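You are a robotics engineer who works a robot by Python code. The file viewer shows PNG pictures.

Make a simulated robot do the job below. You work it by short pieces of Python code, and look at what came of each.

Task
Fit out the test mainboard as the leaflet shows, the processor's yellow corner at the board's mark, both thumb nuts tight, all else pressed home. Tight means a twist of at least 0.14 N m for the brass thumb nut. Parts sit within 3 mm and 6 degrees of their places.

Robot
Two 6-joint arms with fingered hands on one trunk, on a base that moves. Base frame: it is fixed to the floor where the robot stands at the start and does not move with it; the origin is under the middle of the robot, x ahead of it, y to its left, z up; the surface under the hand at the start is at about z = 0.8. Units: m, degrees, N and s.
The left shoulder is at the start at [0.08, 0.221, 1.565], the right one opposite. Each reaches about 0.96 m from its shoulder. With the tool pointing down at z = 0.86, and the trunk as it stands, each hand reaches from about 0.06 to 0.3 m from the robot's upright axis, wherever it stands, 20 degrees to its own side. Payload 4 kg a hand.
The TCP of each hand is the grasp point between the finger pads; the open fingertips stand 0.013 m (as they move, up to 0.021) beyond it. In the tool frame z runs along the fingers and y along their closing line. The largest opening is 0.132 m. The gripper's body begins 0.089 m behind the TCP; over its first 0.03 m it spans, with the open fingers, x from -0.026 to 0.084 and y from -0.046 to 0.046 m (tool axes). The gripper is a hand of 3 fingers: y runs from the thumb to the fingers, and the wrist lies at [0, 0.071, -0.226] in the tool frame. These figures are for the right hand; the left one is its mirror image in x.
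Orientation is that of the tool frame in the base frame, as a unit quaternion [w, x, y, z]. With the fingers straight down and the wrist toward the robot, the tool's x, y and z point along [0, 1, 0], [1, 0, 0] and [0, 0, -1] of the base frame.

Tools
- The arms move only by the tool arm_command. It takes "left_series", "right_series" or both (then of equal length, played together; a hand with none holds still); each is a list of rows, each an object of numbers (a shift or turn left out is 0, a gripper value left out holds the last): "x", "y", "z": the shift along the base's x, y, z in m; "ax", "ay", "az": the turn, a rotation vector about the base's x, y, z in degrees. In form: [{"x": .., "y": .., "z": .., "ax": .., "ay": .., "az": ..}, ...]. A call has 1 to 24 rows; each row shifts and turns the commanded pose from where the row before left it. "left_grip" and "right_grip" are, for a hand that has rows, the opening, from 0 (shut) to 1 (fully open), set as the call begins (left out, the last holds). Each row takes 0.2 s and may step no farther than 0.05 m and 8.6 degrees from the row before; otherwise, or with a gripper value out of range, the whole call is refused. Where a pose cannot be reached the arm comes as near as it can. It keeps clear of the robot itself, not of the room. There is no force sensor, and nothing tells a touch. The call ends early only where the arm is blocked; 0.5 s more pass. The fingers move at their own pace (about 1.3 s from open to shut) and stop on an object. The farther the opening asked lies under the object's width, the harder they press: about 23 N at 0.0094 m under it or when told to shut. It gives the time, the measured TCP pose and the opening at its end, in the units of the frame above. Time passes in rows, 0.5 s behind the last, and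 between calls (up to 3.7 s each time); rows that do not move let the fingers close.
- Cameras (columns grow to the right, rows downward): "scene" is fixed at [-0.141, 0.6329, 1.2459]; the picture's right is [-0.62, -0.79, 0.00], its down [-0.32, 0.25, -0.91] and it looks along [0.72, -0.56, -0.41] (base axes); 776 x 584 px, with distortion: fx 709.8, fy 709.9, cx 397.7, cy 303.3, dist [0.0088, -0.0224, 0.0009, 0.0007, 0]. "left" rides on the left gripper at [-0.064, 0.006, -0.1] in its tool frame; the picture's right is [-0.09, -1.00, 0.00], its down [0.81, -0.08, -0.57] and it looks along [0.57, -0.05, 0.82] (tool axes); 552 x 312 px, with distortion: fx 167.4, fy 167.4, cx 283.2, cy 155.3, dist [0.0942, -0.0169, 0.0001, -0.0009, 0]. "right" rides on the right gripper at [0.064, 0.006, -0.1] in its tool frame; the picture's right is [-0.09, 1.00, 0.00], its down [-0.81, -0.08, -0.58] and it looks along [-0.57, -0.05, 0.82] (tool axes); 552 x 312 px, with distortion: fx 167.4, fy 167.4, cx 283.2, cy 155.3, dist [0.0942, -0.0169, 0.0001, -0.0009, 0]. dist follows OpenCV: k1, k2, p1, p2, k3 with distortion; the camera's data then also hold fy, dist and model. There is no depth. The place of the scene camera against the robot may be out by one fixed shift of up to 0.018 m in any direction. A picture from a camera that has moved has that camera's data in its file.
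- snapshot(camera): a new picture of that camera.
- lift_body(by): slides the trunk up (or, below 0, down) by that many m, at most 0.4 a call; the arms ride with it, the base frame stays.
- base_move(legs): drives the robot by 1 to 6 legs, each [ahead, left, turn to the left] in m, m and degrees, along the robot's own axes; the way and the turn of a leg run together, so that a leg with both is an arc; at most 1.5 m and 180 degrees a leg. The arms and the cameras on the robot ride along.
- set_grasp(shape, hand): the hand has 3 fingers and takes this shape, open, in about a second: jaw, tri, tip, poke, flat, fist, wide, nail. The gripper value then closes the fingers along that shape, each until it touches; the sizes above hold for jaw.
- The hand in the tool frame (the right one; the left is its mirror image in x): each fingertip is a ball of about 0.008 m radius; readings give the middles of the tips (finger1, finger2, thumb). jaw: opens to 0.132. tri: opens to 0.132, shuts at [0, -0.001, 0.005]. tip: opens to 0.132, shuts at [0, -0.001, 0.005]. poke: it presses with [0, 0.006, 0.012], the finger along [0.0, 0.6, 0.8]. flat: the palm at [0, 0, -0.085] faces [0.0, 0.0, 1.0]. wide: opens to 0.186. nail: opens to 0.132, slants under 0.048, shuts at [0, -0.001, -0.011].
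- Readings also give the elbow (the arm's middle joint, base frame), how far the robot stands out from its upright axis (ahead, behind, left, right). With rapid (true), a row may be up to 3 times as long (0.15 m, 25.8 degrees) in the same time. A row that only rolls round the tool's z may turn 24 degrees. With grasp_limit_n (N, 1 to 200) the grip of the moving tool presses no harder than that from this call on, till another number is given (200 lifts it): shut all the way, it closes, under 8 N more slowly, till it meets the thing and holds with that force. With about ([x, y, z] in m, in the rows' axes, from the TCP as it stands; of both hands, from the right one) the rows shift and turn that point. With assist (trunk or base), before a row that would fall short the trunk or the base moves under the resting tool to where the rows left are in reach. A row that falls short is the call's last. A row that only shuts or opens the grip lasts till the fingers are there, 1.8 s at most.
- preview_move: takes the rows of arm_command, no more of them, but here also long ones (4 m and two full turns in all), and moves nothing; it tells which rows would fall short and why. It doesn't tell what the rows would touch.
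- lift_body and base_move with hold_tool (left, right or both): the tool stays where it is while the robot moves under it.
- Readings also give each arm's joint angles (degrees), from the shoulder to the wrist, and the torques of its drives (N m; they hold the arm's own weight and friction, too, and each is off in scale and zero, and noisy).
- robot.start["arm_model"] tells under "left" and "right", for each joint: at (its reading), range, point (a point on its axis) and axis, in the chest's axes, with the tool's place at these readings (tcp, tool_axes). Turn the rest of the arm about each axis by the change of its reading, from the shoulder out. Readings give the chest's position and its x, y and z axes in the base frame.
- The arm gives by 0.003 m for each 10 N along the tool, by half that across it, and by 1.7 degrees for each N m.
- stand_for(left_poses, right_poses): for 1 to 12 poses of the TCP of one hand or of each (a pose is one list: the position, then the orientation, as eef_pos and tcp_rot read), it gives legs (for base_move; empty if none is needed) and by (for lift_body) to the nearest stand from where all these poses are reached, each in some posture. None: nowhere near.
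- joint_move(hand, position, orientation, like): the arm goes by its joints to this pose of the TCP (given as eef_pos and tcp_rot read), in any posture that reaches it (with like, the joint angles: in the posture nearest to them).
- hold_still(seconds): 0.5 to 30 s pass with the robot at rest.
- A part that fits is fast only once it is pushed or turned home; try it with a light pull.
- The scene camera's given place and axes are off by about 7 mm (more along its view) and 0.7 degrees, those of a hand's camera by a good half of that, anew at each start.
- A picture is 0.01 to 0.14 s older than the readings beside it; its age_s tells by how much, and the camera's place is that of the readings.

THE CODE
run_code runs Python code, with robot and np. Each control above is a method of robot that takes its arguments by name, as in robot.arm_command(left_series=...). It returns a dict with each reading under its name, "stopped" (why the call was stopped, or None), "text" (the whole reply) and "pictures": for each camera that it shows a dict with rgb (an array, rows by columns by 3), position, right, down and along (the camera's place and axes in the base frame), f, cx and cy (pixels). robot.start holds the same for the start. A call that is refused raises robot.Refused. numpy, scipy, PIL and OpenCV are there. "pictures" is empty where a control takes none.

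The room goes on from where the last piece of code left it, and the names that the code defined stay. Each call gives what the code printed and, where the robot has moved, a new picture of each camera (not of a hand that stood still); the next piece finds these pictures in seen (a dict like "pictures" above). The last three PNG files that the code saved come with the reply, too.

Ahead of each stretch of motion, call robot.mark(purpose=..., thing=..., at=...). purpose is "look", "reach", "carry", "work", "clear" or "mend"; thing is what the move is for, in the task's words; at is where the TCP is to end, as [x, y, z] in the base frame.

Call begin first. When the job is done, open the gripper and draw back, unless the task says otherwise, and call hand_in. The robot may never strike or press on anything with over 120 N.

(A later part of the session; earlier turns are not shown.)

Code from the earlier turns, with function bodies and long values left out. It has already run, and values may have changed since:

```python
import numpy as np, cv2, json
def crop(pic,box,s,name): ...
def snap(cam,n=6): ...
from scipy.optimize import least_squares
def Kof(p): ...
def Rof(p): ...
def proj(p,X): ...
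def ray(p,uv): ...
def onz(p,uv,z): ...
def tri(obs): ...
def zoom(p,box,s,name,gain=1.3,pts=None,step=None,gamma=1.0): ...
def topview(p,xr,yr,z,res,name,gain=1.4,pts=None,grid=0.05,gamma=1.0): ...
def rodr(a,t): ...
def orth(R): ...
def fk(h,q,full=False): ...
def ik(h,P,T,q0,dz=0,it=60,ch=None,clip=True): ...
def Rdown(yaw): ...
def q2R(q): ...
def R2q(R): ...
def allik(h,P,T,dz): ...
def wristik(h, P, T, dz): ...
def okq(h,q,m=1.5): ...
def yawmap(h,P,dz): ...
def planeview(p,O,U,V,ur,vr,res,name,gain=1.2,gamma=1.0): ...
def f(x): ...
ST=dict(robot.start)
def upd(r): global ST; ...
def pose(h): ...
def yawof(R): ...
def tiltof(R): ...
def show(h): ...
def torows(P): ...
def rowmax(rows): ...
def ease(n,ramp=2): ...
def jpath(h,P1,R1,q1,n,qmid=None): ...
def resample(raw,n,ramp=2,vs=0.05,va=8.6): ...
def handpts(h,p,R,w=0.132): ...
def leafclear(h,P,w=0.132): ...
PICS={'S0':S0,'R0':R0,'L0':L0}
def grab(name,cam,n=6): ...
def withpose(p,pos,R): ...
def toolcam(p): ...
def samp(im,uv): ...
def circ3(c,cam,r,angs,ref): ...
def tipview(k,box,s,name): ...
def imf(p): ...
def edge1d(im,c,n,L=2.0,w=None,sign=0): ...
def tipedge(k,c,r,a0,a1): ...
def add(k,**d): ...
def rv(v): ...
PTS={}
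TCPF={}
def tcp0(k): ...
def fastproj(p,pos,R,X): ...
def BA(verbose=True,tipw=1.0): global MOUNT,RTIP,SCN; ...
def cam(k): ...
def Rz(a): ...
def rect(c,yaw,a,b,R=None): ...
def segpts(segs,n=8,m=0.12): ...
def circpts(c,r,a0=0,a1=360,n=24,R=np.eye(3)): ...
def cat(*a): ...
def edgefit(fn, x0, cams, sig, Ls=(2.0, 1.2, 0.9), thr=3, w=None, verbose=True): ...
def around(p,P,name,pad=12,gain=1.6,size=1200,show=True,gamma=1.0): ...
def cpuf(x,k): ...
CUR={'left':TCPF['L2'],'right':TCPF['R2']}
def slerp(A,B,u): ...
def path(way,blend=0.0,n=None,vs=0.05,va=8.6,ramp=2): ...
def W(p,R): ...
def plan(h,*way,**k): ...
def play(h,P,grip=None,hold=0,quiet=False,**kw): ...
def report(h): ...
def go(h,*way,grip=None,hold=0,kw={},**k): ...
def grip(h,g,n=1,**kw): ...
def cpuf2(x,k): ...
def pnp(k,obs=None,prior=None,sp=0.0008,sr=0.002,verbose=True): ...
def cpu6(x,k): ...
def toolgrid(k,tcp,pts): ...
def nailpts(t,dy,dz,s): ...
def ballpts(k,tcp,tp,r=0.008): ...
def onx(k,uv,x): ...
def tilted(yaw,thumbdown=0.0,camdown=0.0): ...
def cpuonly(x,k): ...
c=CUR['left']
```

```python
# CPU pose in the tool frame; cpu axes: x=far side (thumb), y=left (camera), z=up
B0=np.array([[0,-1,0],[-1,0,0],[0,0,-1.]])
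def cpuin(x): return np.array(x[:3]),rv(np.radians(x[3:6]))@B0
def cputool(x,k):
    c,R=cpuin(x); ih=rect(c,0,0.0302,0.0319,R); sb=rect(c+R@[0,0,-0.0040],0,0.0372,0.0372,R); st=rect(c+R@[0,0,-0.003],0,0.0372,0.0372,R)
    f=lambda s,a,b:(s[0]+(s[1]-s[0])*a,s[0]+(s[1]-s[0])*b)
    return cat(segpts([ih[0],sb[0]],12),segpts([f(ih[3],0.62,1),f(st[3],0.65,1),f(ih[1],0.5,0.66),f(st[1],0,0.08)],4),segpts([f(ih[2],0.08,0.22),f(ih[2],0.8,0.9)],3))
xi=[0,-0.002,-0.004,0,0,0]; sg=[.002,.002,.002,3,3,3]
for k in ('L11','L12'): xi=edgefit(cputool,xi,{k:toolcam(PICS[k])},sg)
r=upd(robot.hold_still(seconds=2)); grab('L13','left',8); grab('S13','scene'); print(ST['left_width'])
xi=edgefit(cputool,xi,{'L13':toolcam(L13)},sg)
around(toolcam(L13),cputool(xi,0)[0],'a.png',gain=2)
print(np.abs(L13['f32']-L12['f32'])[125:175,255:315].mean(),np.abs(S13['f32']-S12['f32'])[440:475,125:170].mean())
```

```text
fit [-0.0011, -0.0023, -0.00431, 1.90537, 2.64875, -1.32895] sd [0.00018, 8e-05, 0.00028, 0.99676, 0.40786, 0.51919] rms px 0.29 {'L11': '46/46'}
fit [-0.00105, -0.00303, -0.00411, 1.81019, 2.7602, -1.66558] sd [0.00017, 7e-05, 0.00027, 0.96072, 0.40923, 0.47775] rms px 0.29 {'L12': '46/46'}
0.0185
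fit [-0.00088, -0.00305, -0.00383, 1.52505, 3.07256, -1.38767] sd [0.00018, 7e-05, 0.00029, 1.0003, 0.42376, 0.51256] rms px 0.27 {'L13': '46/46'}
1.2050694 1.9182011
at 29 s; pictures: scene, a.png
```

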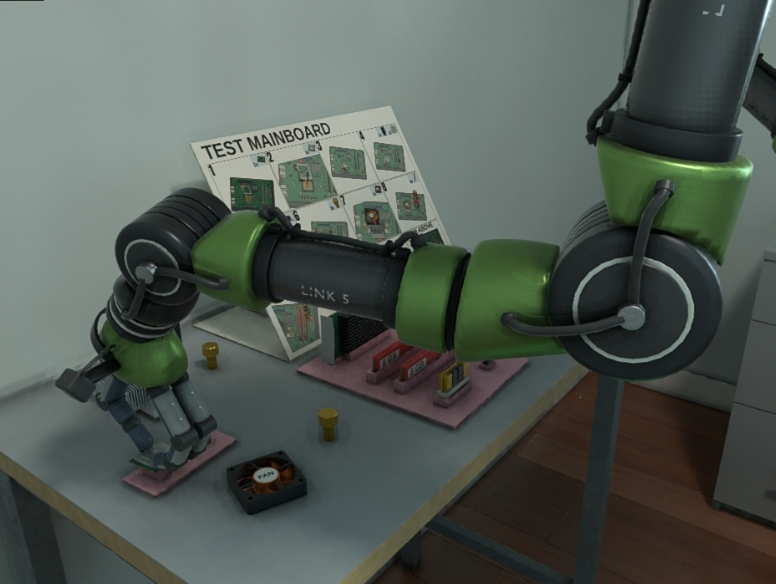

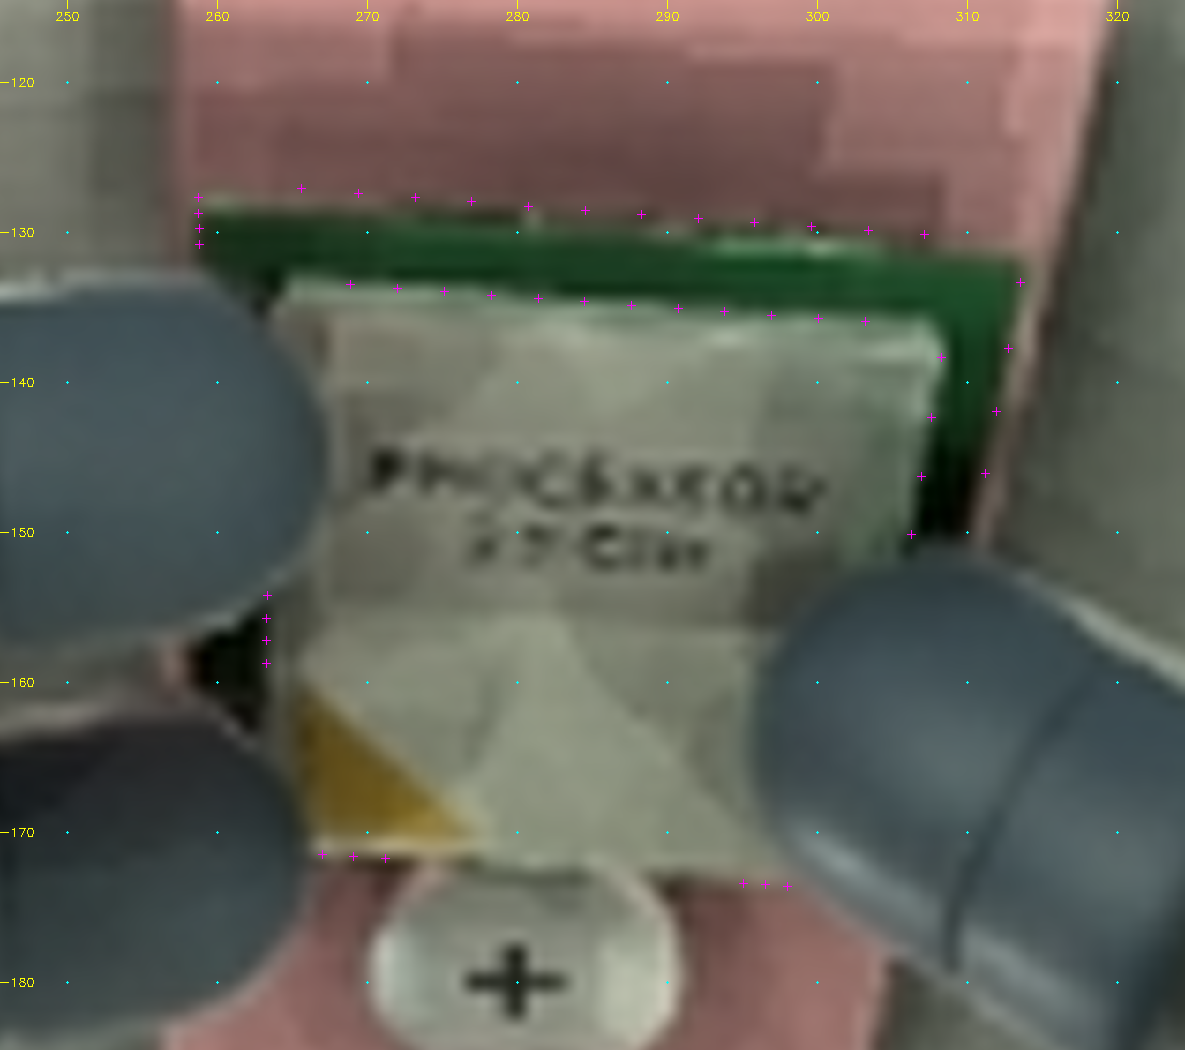

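```python
add('L13',cell=(279.9,180),post=(279.1,197.6),mat3=(257.3,106),mat4=(320.6,111.3),mat2=(256.2,203),mat1=(298.9,206.2)); pnp('L13')
add('L11',cell=(280.3,186.2),post=(279.3,204.7),mat3=(256,109),mat4=(323.4,115.2),mat2=(255.6,209.8),mat1=(299.9,212.7)); pnp('L11')
def intool(c,tcp): return withpose(c,tcp[1].T@(c['position']-tcp[0]),tcp[1].T@Rof(c))
GREEN=[-1,1,0]
def cputool2(x,k):
    c,R=cpuin(x); ih=rect(c,0,0.0302,0.0319,R); sb=rect(c+R@[0,0,-0.0040],0,0.0366,0.0366,R); st=rect(c+R@[0,0,-0.003],0,0.0366,0.0366,R)
    f=lambda s,a,b:(s[0]+(s[1]-s[0])*a,s[0]+(s[1]-s[0])*b)
    if k[0]=='S': return cat(segpts([sb[0]],14),segpts([f(ih[3],0,0.3),f(ih[2],0.7,1)],4))
    return cat(segpts([ih[0],sb[0]],12),segpts([f(ih[3],0.62,1),f(st[3],0.65,1),f(ih[1],0.5,0.66),f(st[1],0,0.08)],4),segpts([f(ih[2],0.08,0.22),f(ih[2],0.8,0.9)],3))
for l,s_ in (('L11','S11'),('L13','S13')):
    cs={l:toolcam(PICS[l]),s_:intool(cam(s_),TCPF[l])}
    xi=edgefit(cputool2,[-0.0005,-0.0027,-0.004,0,0,0],cs,[.002,.002,.002,3,1,3],Ls=(1.5,1,0.8))
    c,R=cpuin(xi); Rw=TCPF[l][1]@R; print(l,'world',TCPF[l][0]+TCPF[l][1]@c,'yaw',np.degrees(np.arctan2(Rw[1,0],Rw[0,0])),'normal',np.degrees(Rw[:2,2]))
around(cs['S13'],cputool2(xi,'S13')[0],'a.png',gain=2); around(cs['L13'],cputool2(xi,'L13')[0],'b.png',gain=2)
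s=BA(False); print({n:PTS[n] for n in ('sock_c','stud1','stud2','mark')})
```

```text
L13 tcp [0.4543 0.4536 0.8229] d [ 0.1 -0.8 -0.9] yaw 200.25 [-0.79 -0.07] {'cell': [0.2, 0.0], 'post': [0.1, 0.2], 'mat1': [-0.0, -0.1], 'mat2': [0.5, -0.1], 'mat3': [-0.1, -0.5], 'mat4': [-0.4, 0.7]}
L11 tcp [0.4542 0.4526 0.8136] d [-1.1 -0.2 -0.5] yaw 200.28 [-0.62 -0.02] {'cell': [-0.0, 0.1], 'post': [0.1, 0.1], 'mat1': [0.0, -0.0], 'mat2': [0.1, -0.3], 'mat3': [-0.1, -0.3], 'mat4': [-0.2, 0.3]}
fit [-0.00156, -0.00175, -0.00548, -2.92788, -0.19688, 2.16548] sd [0.00017, 0.0001, 0.00025, 0.74972, 0.32595, 0.48941] rms px 0.33 {'L11': '46/46', 'S11': '22/22'}
L11 world [0.4553 0.4547 0.8191] yaw 18.12230131699554 normal [3.4522 0.7993]
fit [-0.00151, -0.00285, -0.00473, -2.78016, 0.7855, 0.19692] sd [0.00015, 8e-05, 0.00021, 0.75382, 0.3112, 0.47606] rms px 0.31 {'L13': '46/46', 'S13': '22/22'}
L13 world [0.4565 0.456  0.8276] yaw 20.04397589679416 normal [3.1275 1.7665]
{'sock_c': array([ 0.516 , -0.1366,  0.8194]), 'stud1': array([ 0.5012, -0.0869,  0.839 ]), 'stud2': array([ 0.529 , -0.1867,  0.8382]), 'mark': array([ 0.4783, -0.1159,  0.8164])}
at 29 s; pictures: a.png, b.png
```

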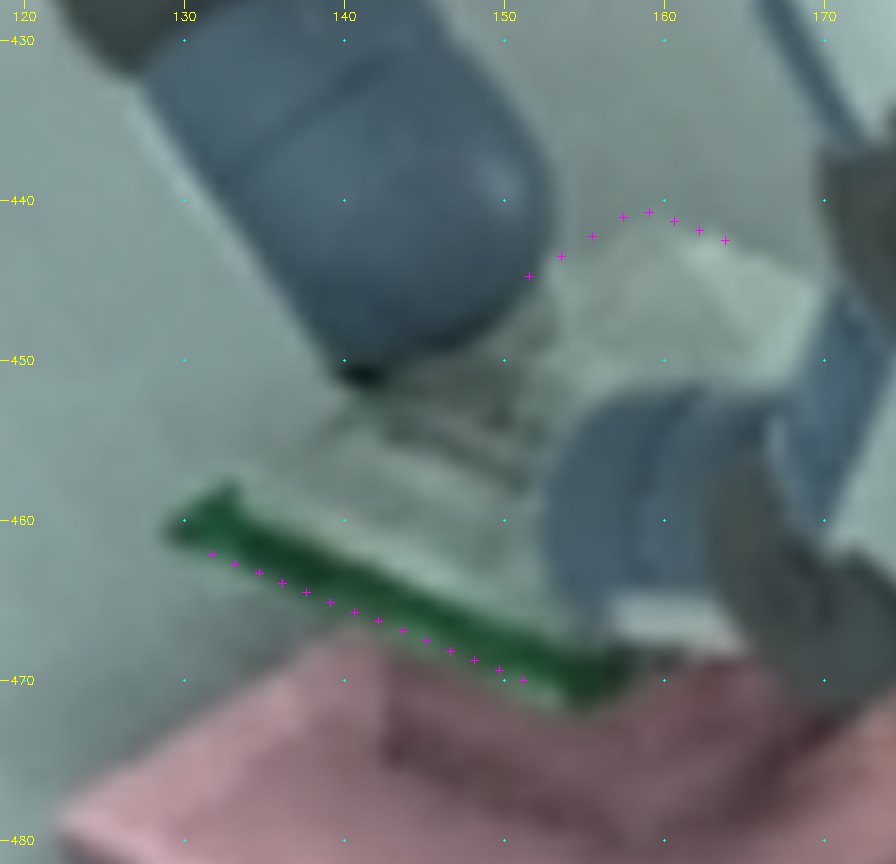

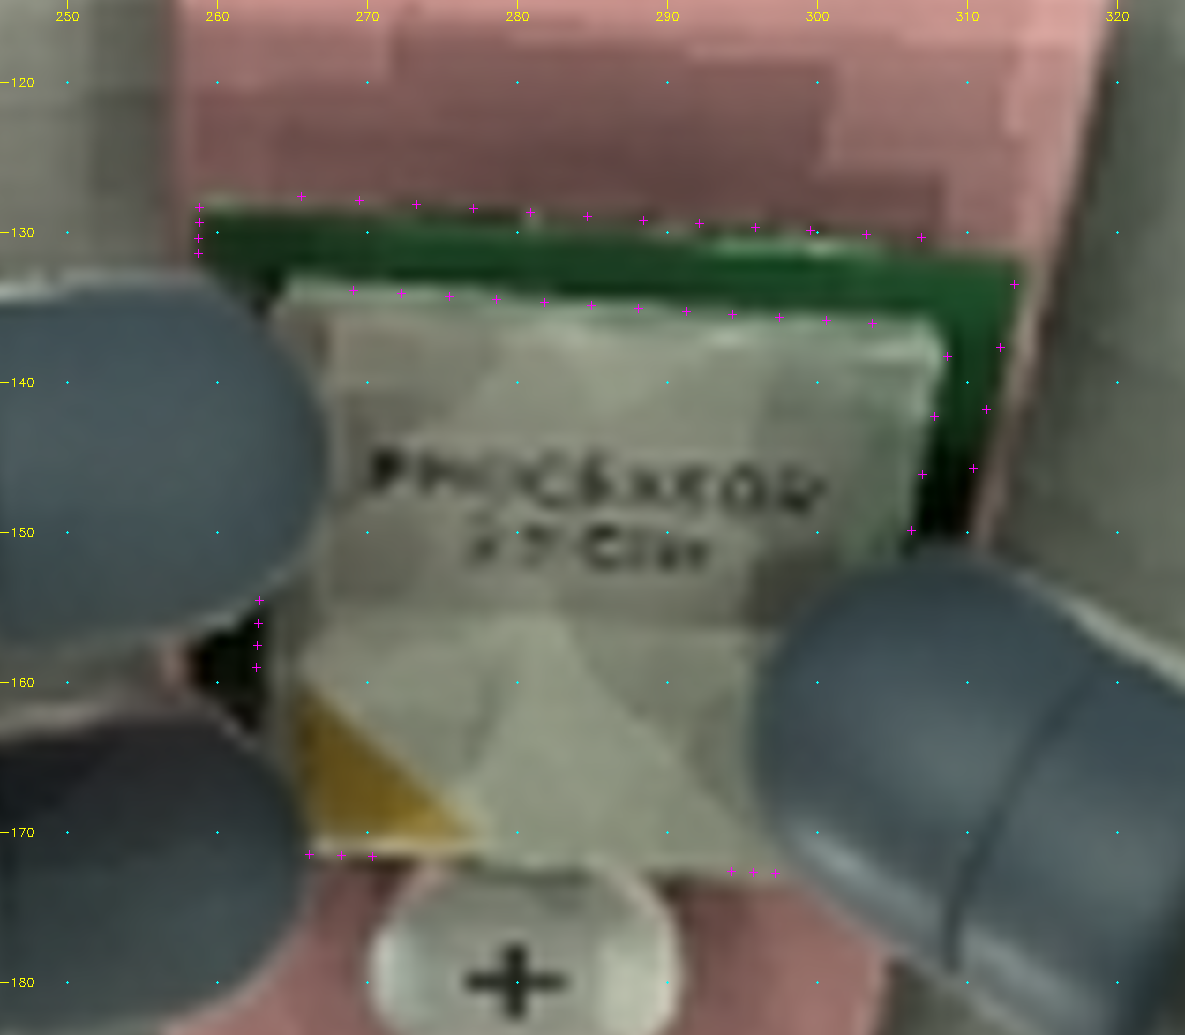

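```python
TH=15.7
BX=np.array([np.cos(np.radians(TH)),np.sin(np.radians(TH)),0]); BY=np.array([-BX[1],BX[0],0]); UP=np.array([0,0,1.])
CUR['left']=TCPF['L13']; c=CUR['left']
Rs=tilted(TH+90,-1.0); sock=PTS['sock_c'].copy(); Ps=sock+0.0032*BY; Ps[2]=0.885
pl=plan('left',W(c[0]+[0,-0.005,0.065],Rdown(194)),W([0.46,0.17,0.895],Rdown(150)),W([0.48,-0.07,0.895],Rdown(113)),W(Ps,Rs),blend=0.04,n=24)
def check(h,P,w=0.06):
    rows=torows(P); print('rows',len(rows),'max',np.round(rowmax(rows),3),'leaf',leafclear(h,P,w))
    t=robot.preview_move(**{h+'_series':rows})['text']; print(t.split('\n')[0])
check('left',pl)
for p,R in pl[::3]: print(p,round(yawof(R)))
```

```text
rows 24 max [0.029 5.057] leaf (np.float64(0.099), np.float64(0.213))
every row is in reach
[0.4546 0.4537 0.8236] 200
[0.4548 0.4389 0.8787] 194
[0.4564 0.357  0.8907] 180
[0.4581 0.2688 0.8927] 166
[0.4602 0.1807 0.8946] 152
[0.4664 0.0927 0.895 ] 138
[0.4738 0.0048 0.895 ] 125
[ 0.4886 -0.0817  0.8925] 112
[ 0.5151 -0.1335  0.885 ] 106
at 29 s; pictures: scene
```

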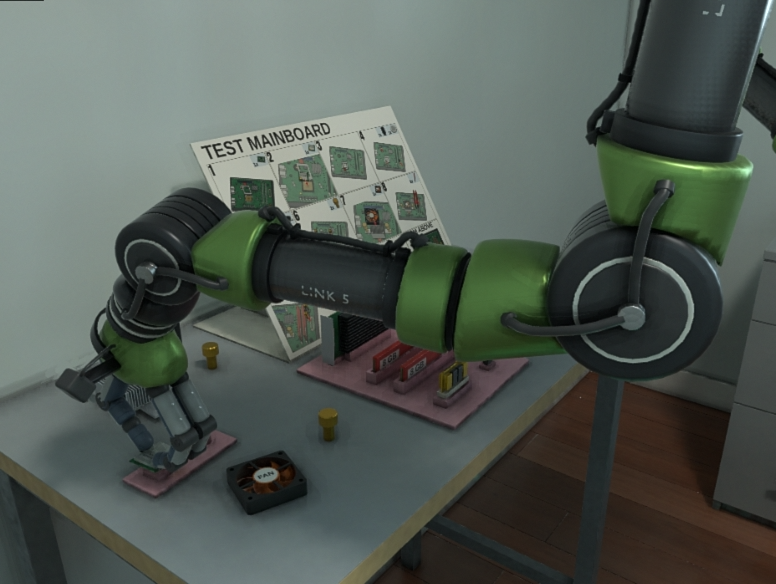

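```python
play('left',pl)
grab('L14','left',10); grab('S14','scene'); grab('R14','right')
zoom(L14,(190,40,380,200),8,'a.png',1.7); zoom(S14,(460,220,600,330),10,'b.png',1.7)
```

```text
left t=35.1 p=[ 0.5143 -0.1355  0.8863] err(mm)=[-0.8 -2.   1.3] yaw=105.87 tilt=[ 0.03 -1.04] w=0.0178 q=[-34.5, 18.9, 0.0, 80.4, 27.1, -67.9, 137.2] stop=None
   > left joints allow a turn about the tool's z of: [100.0, -30.0]
at 35 s; pictures: scene, left, a.png, b.png
```

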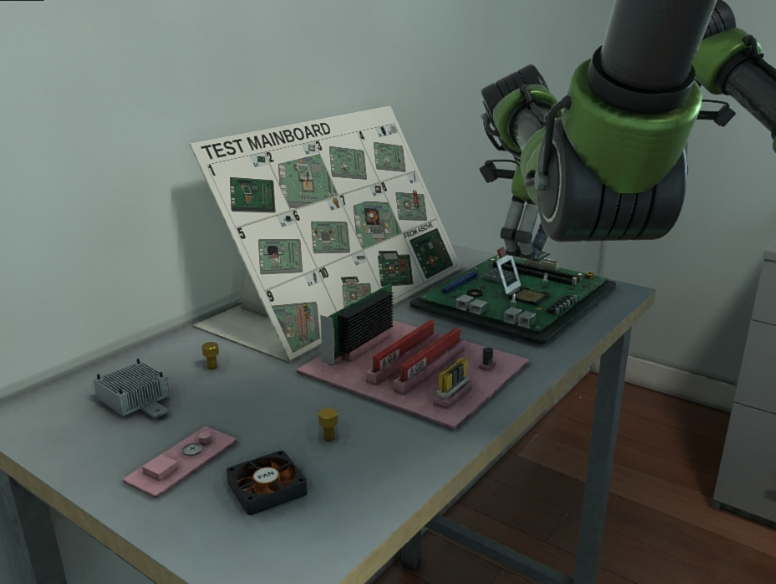

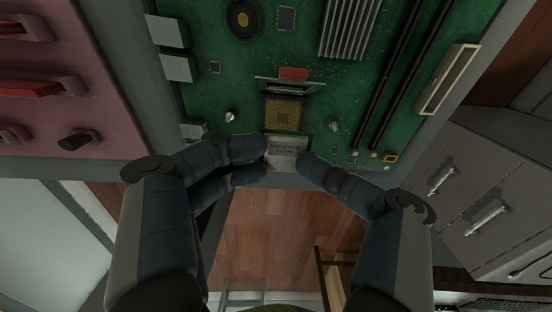

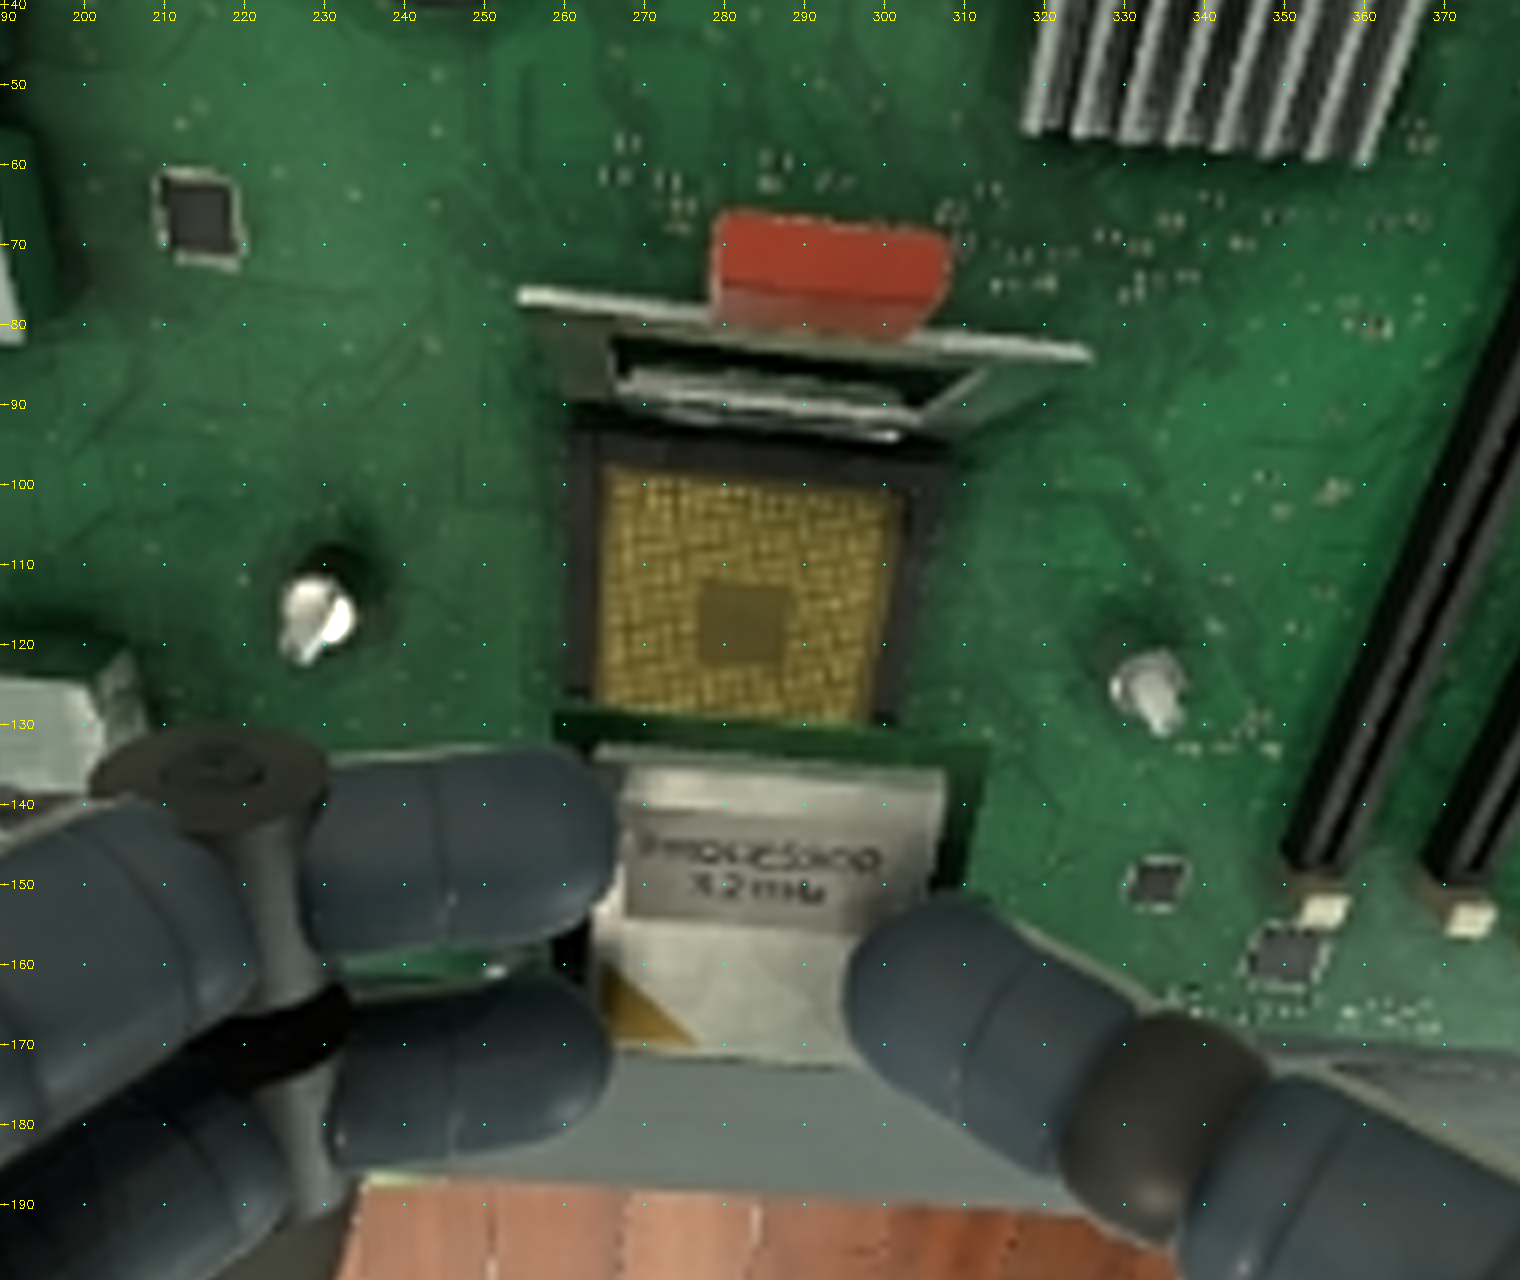

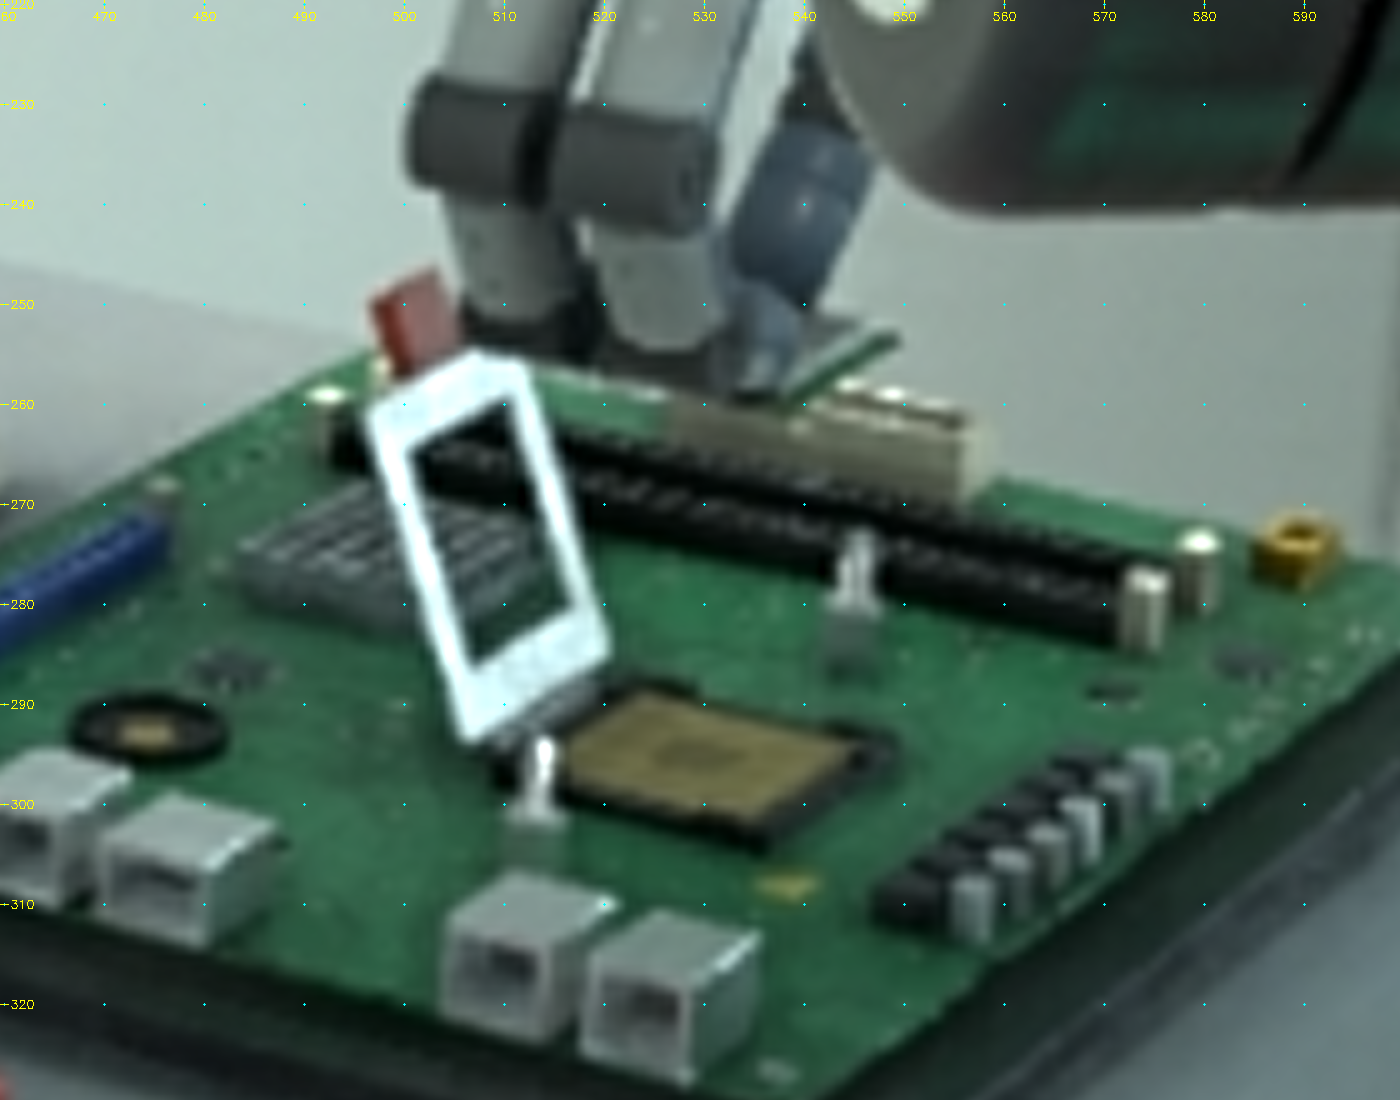

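```python
zoom(L14,(195,0,335,70),11,'a.png',1.7); zoom(L14,(345,0,495,175),7,'b.png',1.7); zoom(L14,(0,0,150,165),7,'c.png',2.0)
```

```text
at 35 s; pictures: a.png, b.png, c.png
```

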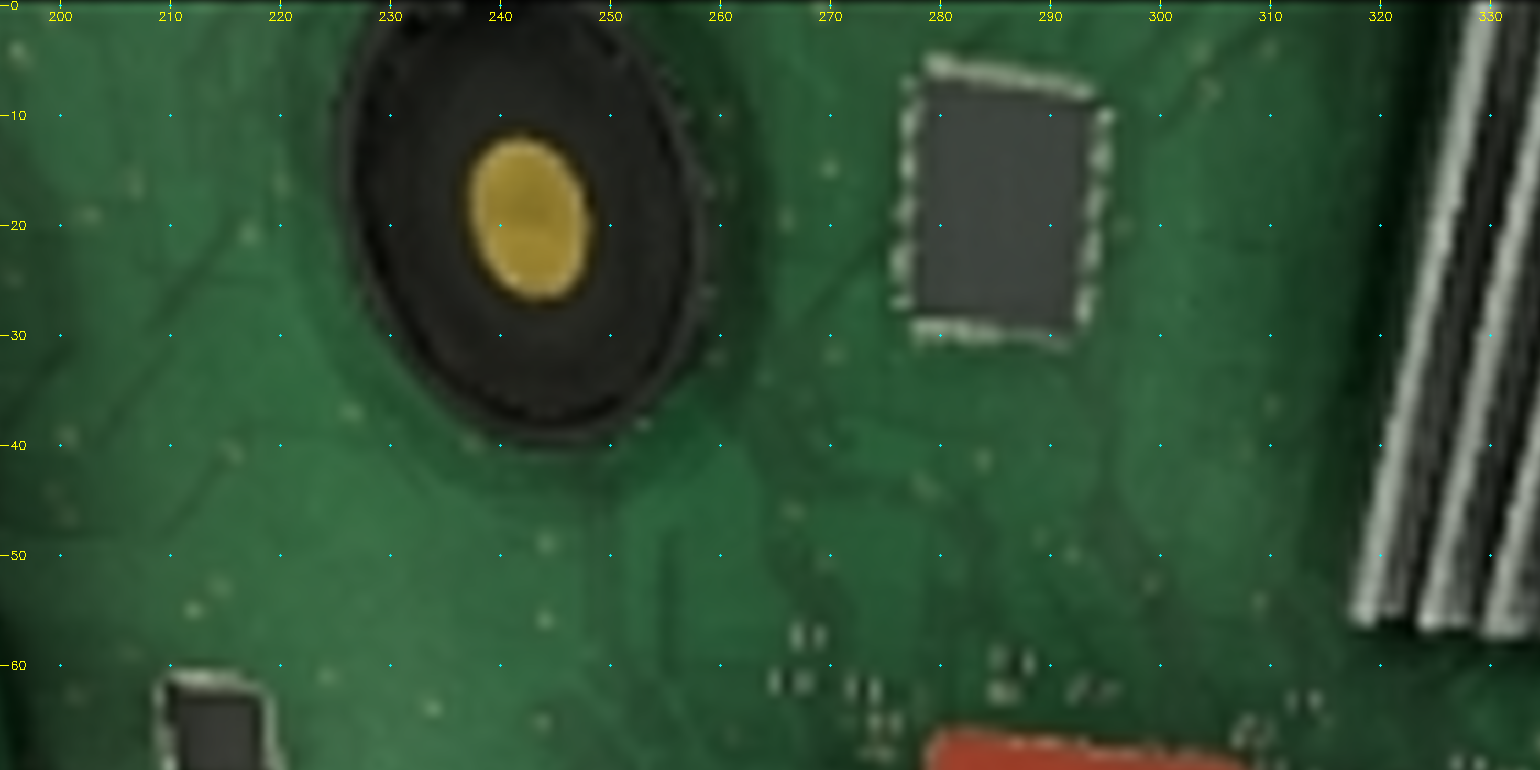

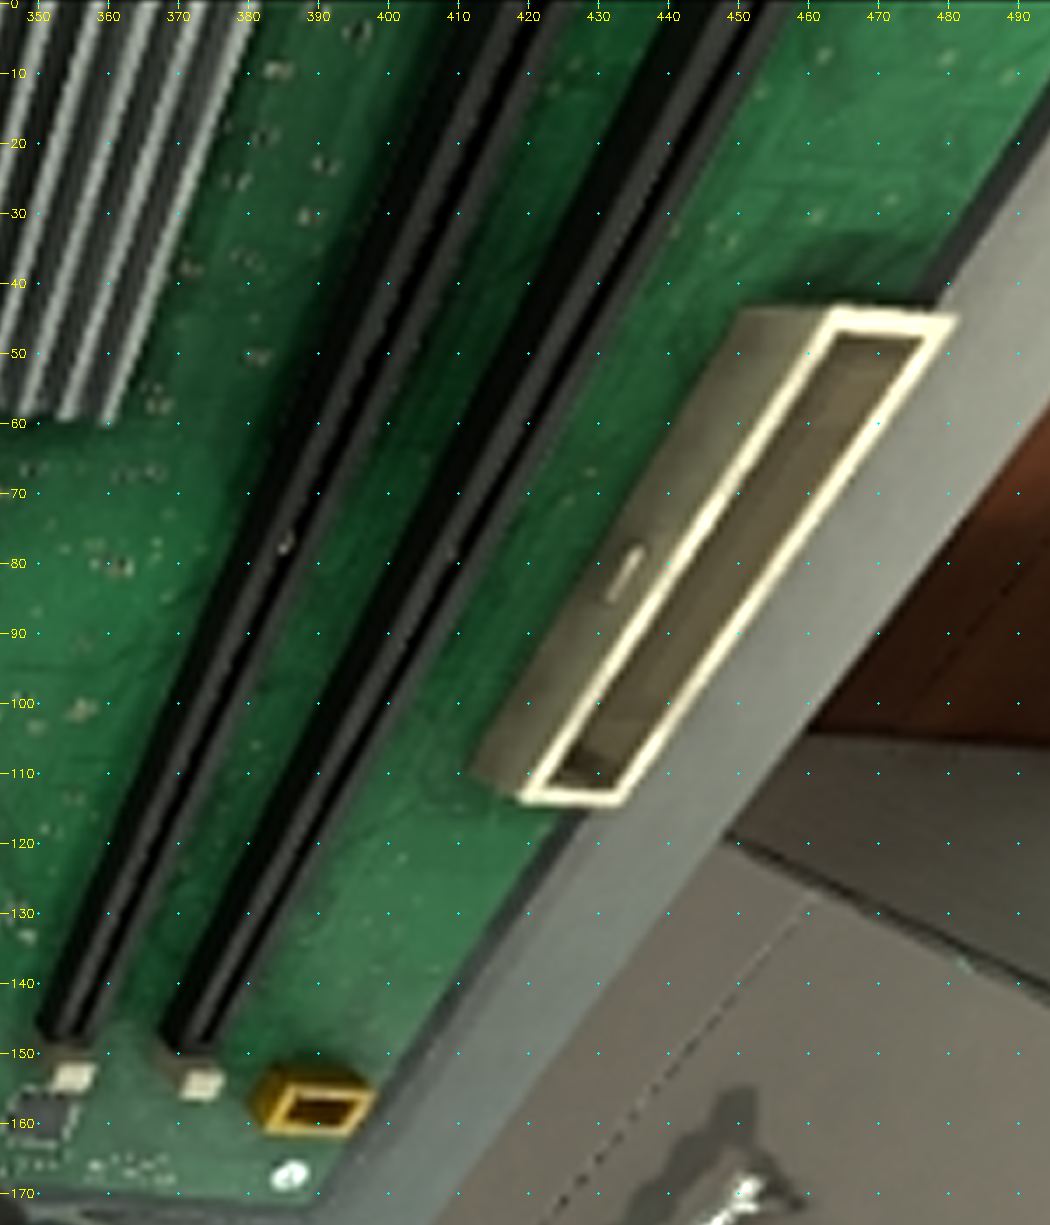

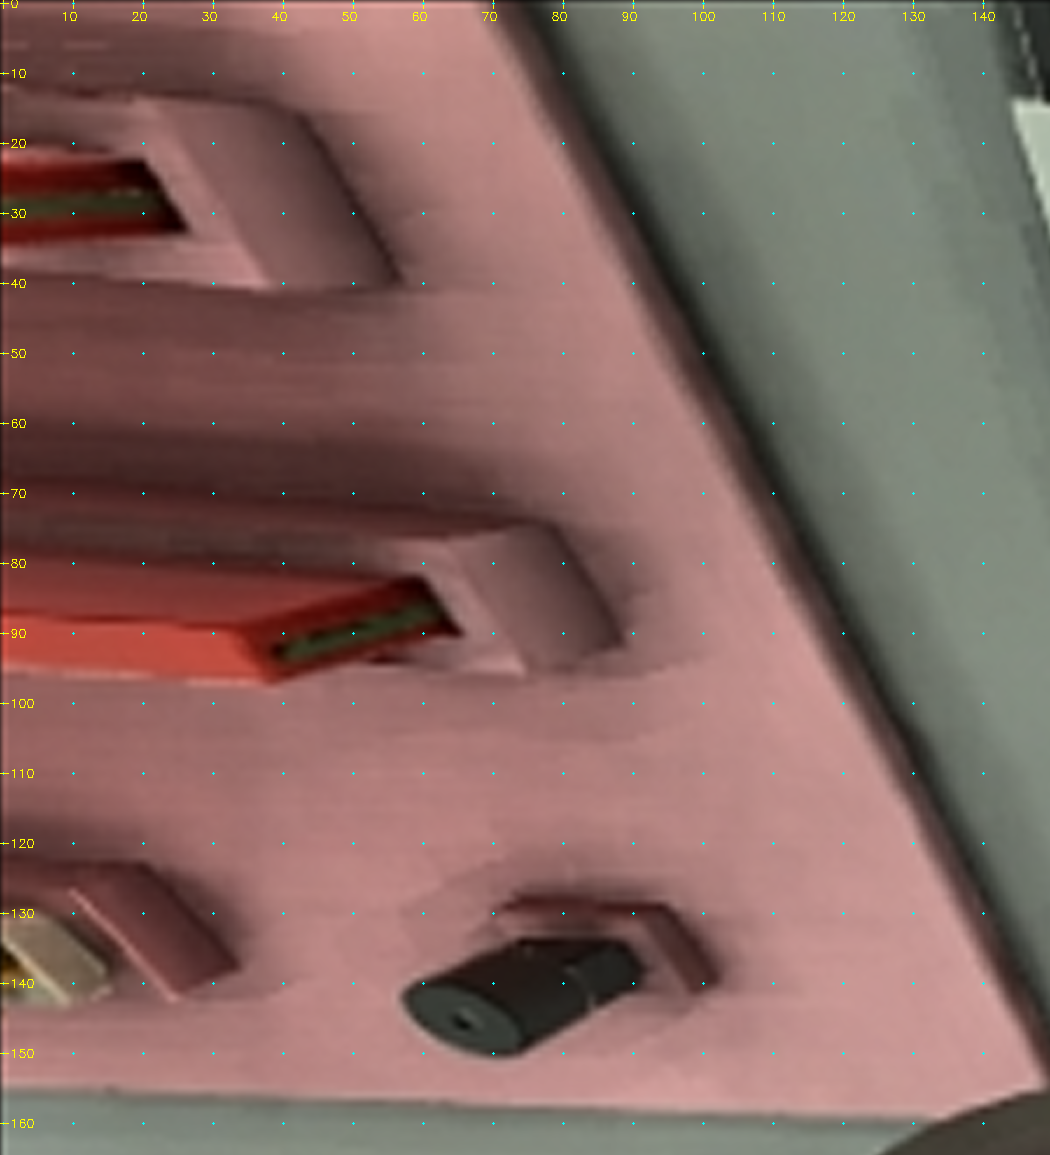

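```python
add('L14',sock_c=(282.3,117.3),stud1=(227.4,120.8),stud2=(334.8,129.8),latch_a0=(355,153.4),latch_b0=(373.3,154.5),hold_c=(242.6,19.6),yel=(390.2,158.1),screwNR=(385.9,167.4),key_a=(385.3,77.7),
    chipA=(214.3,66.6),chipB=(334.2,149.8),chipC=(350.3,159.3),chipD=(285.7,18.4),atxFL=(463,43.3),atxFR=(481.7,44.5),atxNR=(433.2,114.7),atxNL=(418.5,114.3),beep=(66,145.3))
add('R0',chipA=(182.8,7.5),chipD=(231.7,47.2),chipB=(198.8,115),chipC=(201,128),atxFL=(265.6,128.1),atxFR=(268.4,135),atxNR=(244,143),atxNL=(240.3,136.3))
add('R2',atxNL=(271.8,174.8),atxNR=(265.3,172.3),atxFR=(254.3,191.8),atxFL=(260.7,193.8),chipA=(349.3,205.3),chipC=(306.8,150.8))
add('S0',beep=(487.7,349.2),chipD=(482.5,286.3),chipB=(570.8,288.7),chipC=(584.2,285.8)); add('S0',sock_c=(529.2,295.1))
s=BA()
def toB(P): P=np.array(P)-PTS['sock_c']; return np.array([P@BX,P@BY,P[2]+PTS['sock_c'][2]])
for n in PTS:
    if PTS[n][1]<0.2: print(n,PTS[n],toB(PTS[n]))
def sockf(x,k):
    g=rect(x[:3],x[3],x[4],x[4]); i=rect(x[:3],x[3],x[5],x[5]); f=lambda s,a,b:(s[0]+(s[1]-s[0])*a,s[0]+(s[1]-s[0])*b)
    if k=='L14': return cat(segpts([g[3],f(g[0],0,0.75),f(g[2],0.25,1)],10),segpts(i,5))
    if k[0]=='S': return segpts([f(g[0],0.3,0.7),f(g[2],0.3,0.7),g[3]],6)
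    return segpts(g,8)
xs=edgefit(sockf,list(PTS['sock_c'])+[TH,0.036,0.011],{k:cam(k) for k in('L14','R0','S0')},[.002,.002,.002,1,.003,.003],w=[1,0.6,-0.6])
around(cam('L14'),sockf(xs,'L14')[0],'a.png',gain=2.0,gamma=0.8); around(cam('R0'),sockf(xs,'R0')[0],'b.png',gain=1.4)
```

```text
scene [  3.1043  -8.5455 -14.2161] [ 0.5743 -0.0691  0.0543]
left mm [-5.43 -1.1  -2.29] +- [0.42 0.46 0.53] deg [-0.06  0.09  0.11] +- [0.11 0.12 0.1 ]
right mm [-0.28 -0.48  2.8 ] +- [0.52 0.52 0.62] deg [ 0.1   0.53 -0.23] +- [0.15 0.14 0.13]
rtip 0.008279102143722562
L0 rms 0.18 [] [0.2 0.2 0.5]
L1 rms 0.25 [] [ 0.  -0.  -0.2]
L10 rms 0.13 [] [-0.5  0.3 -0.5]
L11 rms 0.11 [] [-0.8 -0.1  0.1]
L13 rms 0.26 [] [ 0.4 -0.7 -0.2]
L14 rms 0.16 [] [-0.   0.5 -0.2]
L2 rms 0.27 [] [-0.1 -0.   0.4]
L3 rms 0.21 [] [0.2 0.  0.3]
L4 rms 0.29 [] [ 0.4  0.9 -0.3]
L5 rms 0.21 [] [-0.2 -0.1  0.2]
L8 rms 0.16 [] [ 0.1 -0.3 -0.3]
L9 rms 0.17 [] [-0.1 -0.2  0.1]
R0 rms 0.34 [] [ 0.1 -0.4  0.1]
R2 rms 0.27 [] [-0.1 -0.  -0. ]
S0 rms 0.28 [('ihs4', [1.0, -0.1])] 
sock_c [ 0.5157 -0.1373  0.8198] [0.     0.     0.8198]
hold_c [ 0.5759 -0.082   0.8184] [0.0729 0.037  0.8184]
mark [ 0.4787 -0.1162  0.8167] [-0.0299  0.0303  0.8167]
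latch_a0 [ 0.5073 -0.2299  0.828 ] [-0.0332 -0.0868  0.828 ]
latch_b0 [ 0.5131 -0.2499  0.8282] [-0.033  -0.1077  0.8282]
latch_b1 [ 0.6531 -0.2111  0.8283] [ 0.1122 -0.1082  0.8283]
pci_l [ 0.6335 -0.1389  0.828 ] [ 0.1129 -0.0335  0.828 ]
yel [ 0.5135 -0.2759  0.8235] [-0.0396 -0.1329  0.8235]
stud1 [ 0.5016 -0.0875  0.8392] [-0.0001  0.0518  0.8392]
stud2 [ 0.5291 -0.1868  0.8386] [-0.0005 -0.0513  0.8386]
latch_a1 [ 0.6471 -0.191   0.8271] [ 0.112  -0.0873  0.8271]
screwNR [ 0.497  -0.2879  0.8171] [-0.0588 -0.1399  0.8171]
screwFR [ 0.6762 -0.2378  0.8177] [ 0.1272 -0.1402  0.8177]
screwFL [ 0.6145 -0.0153  0.8174] [0.1281 0.0907 0.8174]
key_a [ 0.5826 -0.2094  0.8221] [ 0.0448 -0.0875  0.8221]
key_b [ 0.5888 -0.2294  0.8215] [ 0.0454 -0.1085  0.8215]
chipA [ 0.5363 -0.0659  0.8174] [0.0391 0.0632 0.8174]
chipB [ 0.4977 -0.2115  0.8171] [-0.0375 -0.0666  0.8171]
chipC [ 0.4925 -0.2378  0.8173] [-0.0496 -0.0905  0.8173]
chipD [ 0.5886 -0.1117  0.8174] [0.0771 0.0049 0.8174]
atxFL [ 0.6198 -0.2426  0.8284] [ 0.0717 -0.1296  0.8284]
atxFR [ 0.6236 -0.2562  0.8286] [ 0.0717 -0.1436  0.8286]
atxNR [ 0.5709 -0.2704  0.8289] [ 0.0171 -0.1431  0.8289]
atxNL [ 0.5669 -0.2568  0.8292] [ 0.0169 -0.129   0.8292]
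beep [0.4133 0.0514 0.8294] [-0.0476  0.2094  0.8294]
fit [0.51494, -0.13742, 0.81939, 15.36111, 0.03678, 0.01209] sd [9e-05, 6e-05, 0.00015, 0.29103, 0.0001, 0.00016] rms px 0.23 {'L14': '50/50', 'R0': '32/32', 'S0': '18/18'}
at 35 s; pictures: a.png, b.png
```

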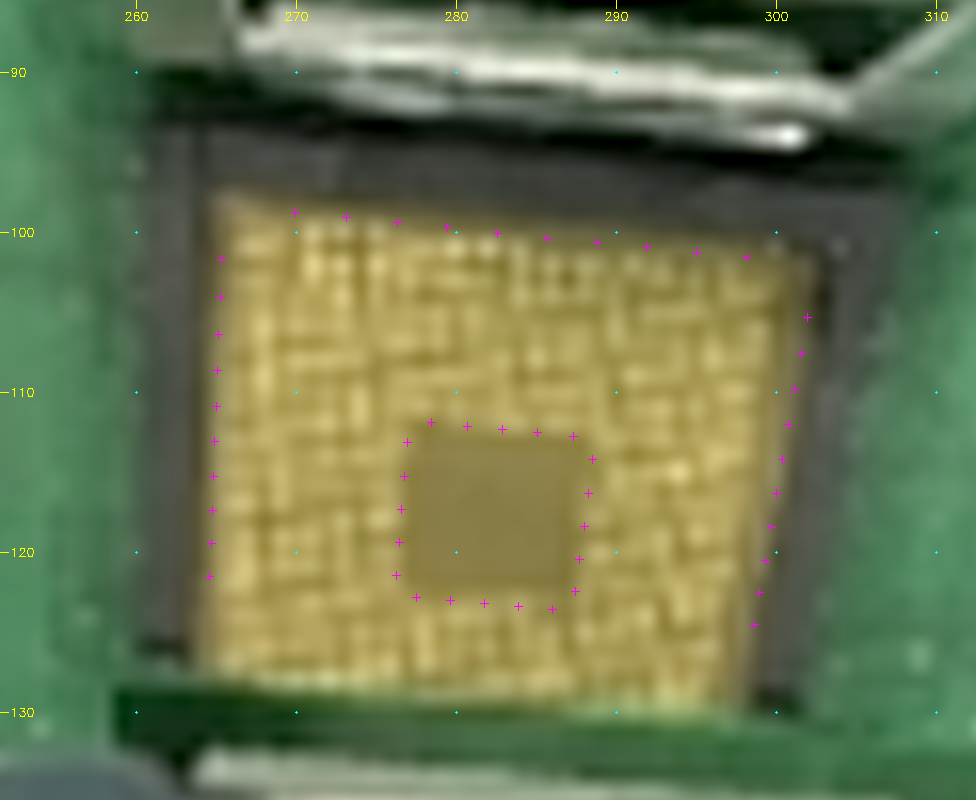

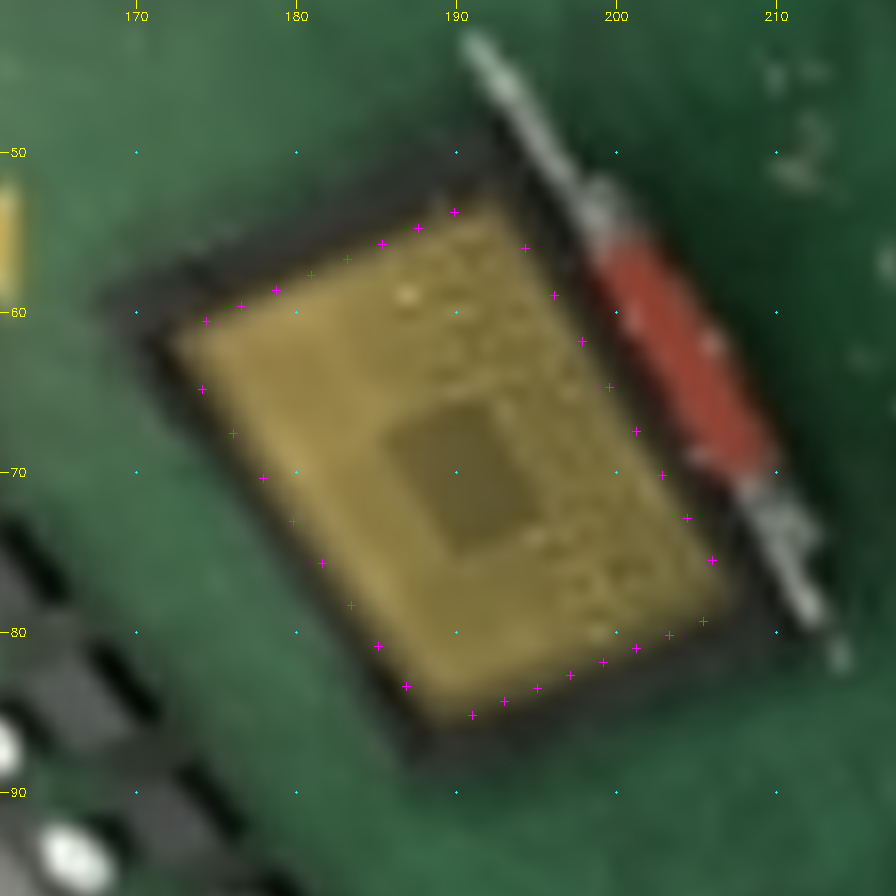

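```python
TH=15.6; BX=np.array([np.cos(np.radians(TH)),np.sin(np.radians(TH)),0]); BY=np.array([-BX[1],BX[0],0])
SOCK=np.array([0.5153,-0.1372,0.8196])
# model dims checked on L10 (pose known)
c10=cam('L10'); cc=np.array([0.45707,0.4538,0.8169]); Rc=Rz(20.2)
for nm,uv in (('sub',(258,128.5)),('sub',(313.5,133.3))): print(nm,Rc.T@(onz(c10,uv,0.8123)-cc))
for nm,uv in (('lid',(263.3,133.6)),('lid',(307.7,137.9)),('lidfar',(270,172.2)),('lidfar',(298,174.5))): print(nm,Rc.T@(onz(c10,uv,0.8169)-cc))
def ptfit(fn,x0,sig,obs):
    x0=np.array(x0,float)
    def res(x): return np.r_[np.concatenate([(proj(c,fn(x,m))[0]-uv)/s for c,m,uv,s in obs]),(x-x0)/np.array(sig)]
    s=least_squares(res,x0,x_scale=sig); sd=np.sqrt(np.diag(np.linalg.pinv(s.jac.T@s.jac)))
    print('x',np.round(s.x,5).tolist(),'sd',np.round(sd,5).tolist()); print('  res',[(proj(c,fn(s.x,m))[0]-uv).round(1).tolist() for c,m,uv,_ in obs]); return s.x
def cpupt(x,m): c,R=cpuin(x); return c+R@np.array(m)
tl=toolcam(L14); ts=intool(cam('S14'),TCPF['L14'])
zoom(S14,(525,243,557,266),30,'a.png',1.8,proj(ts,[cpupt([-0.0005,-0.0032,-0.003,-1.5,0,0],m) for m in([0.0186,-0.0186,-0.003],[-0.0186,-0.0186,-0.003],[0.0186,-0.0186,-0.0046],[-0.0186,-0.0186,-0.0046],[0.0151,-0.016,0],[-0.0151,-0.016,0])]))
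zoom(L14,(252,122,320,178),18,'b.png',1.8,proj(tl,[cpupt([-0.0005,-0.0032,-0.003,-1.5,0,0],m) for m in([0.0186,0.0186,-0.0046],[-0.0186,0.0186,-0.0046],[0.0151,0.016,0],[-0.0151,0.016,0],[0.0151,-0.016,0],[-0.0151,-0.016,0],[0,-0.016,0])]))
```

```text
sub [-0.0189  0.0172 -0.0046]
sub [ 0.0192  0.0173 -0.0046]
lid [-0.0148  0.0161  0.    ]
lid [0.0149 0.0158 0.    ]
lidfar [-0.0088 -0.0169  0.    ]
lidfar [ 0.0131 -0.017   0.    ]
at 35 s; pictures: a.png, b.png
```

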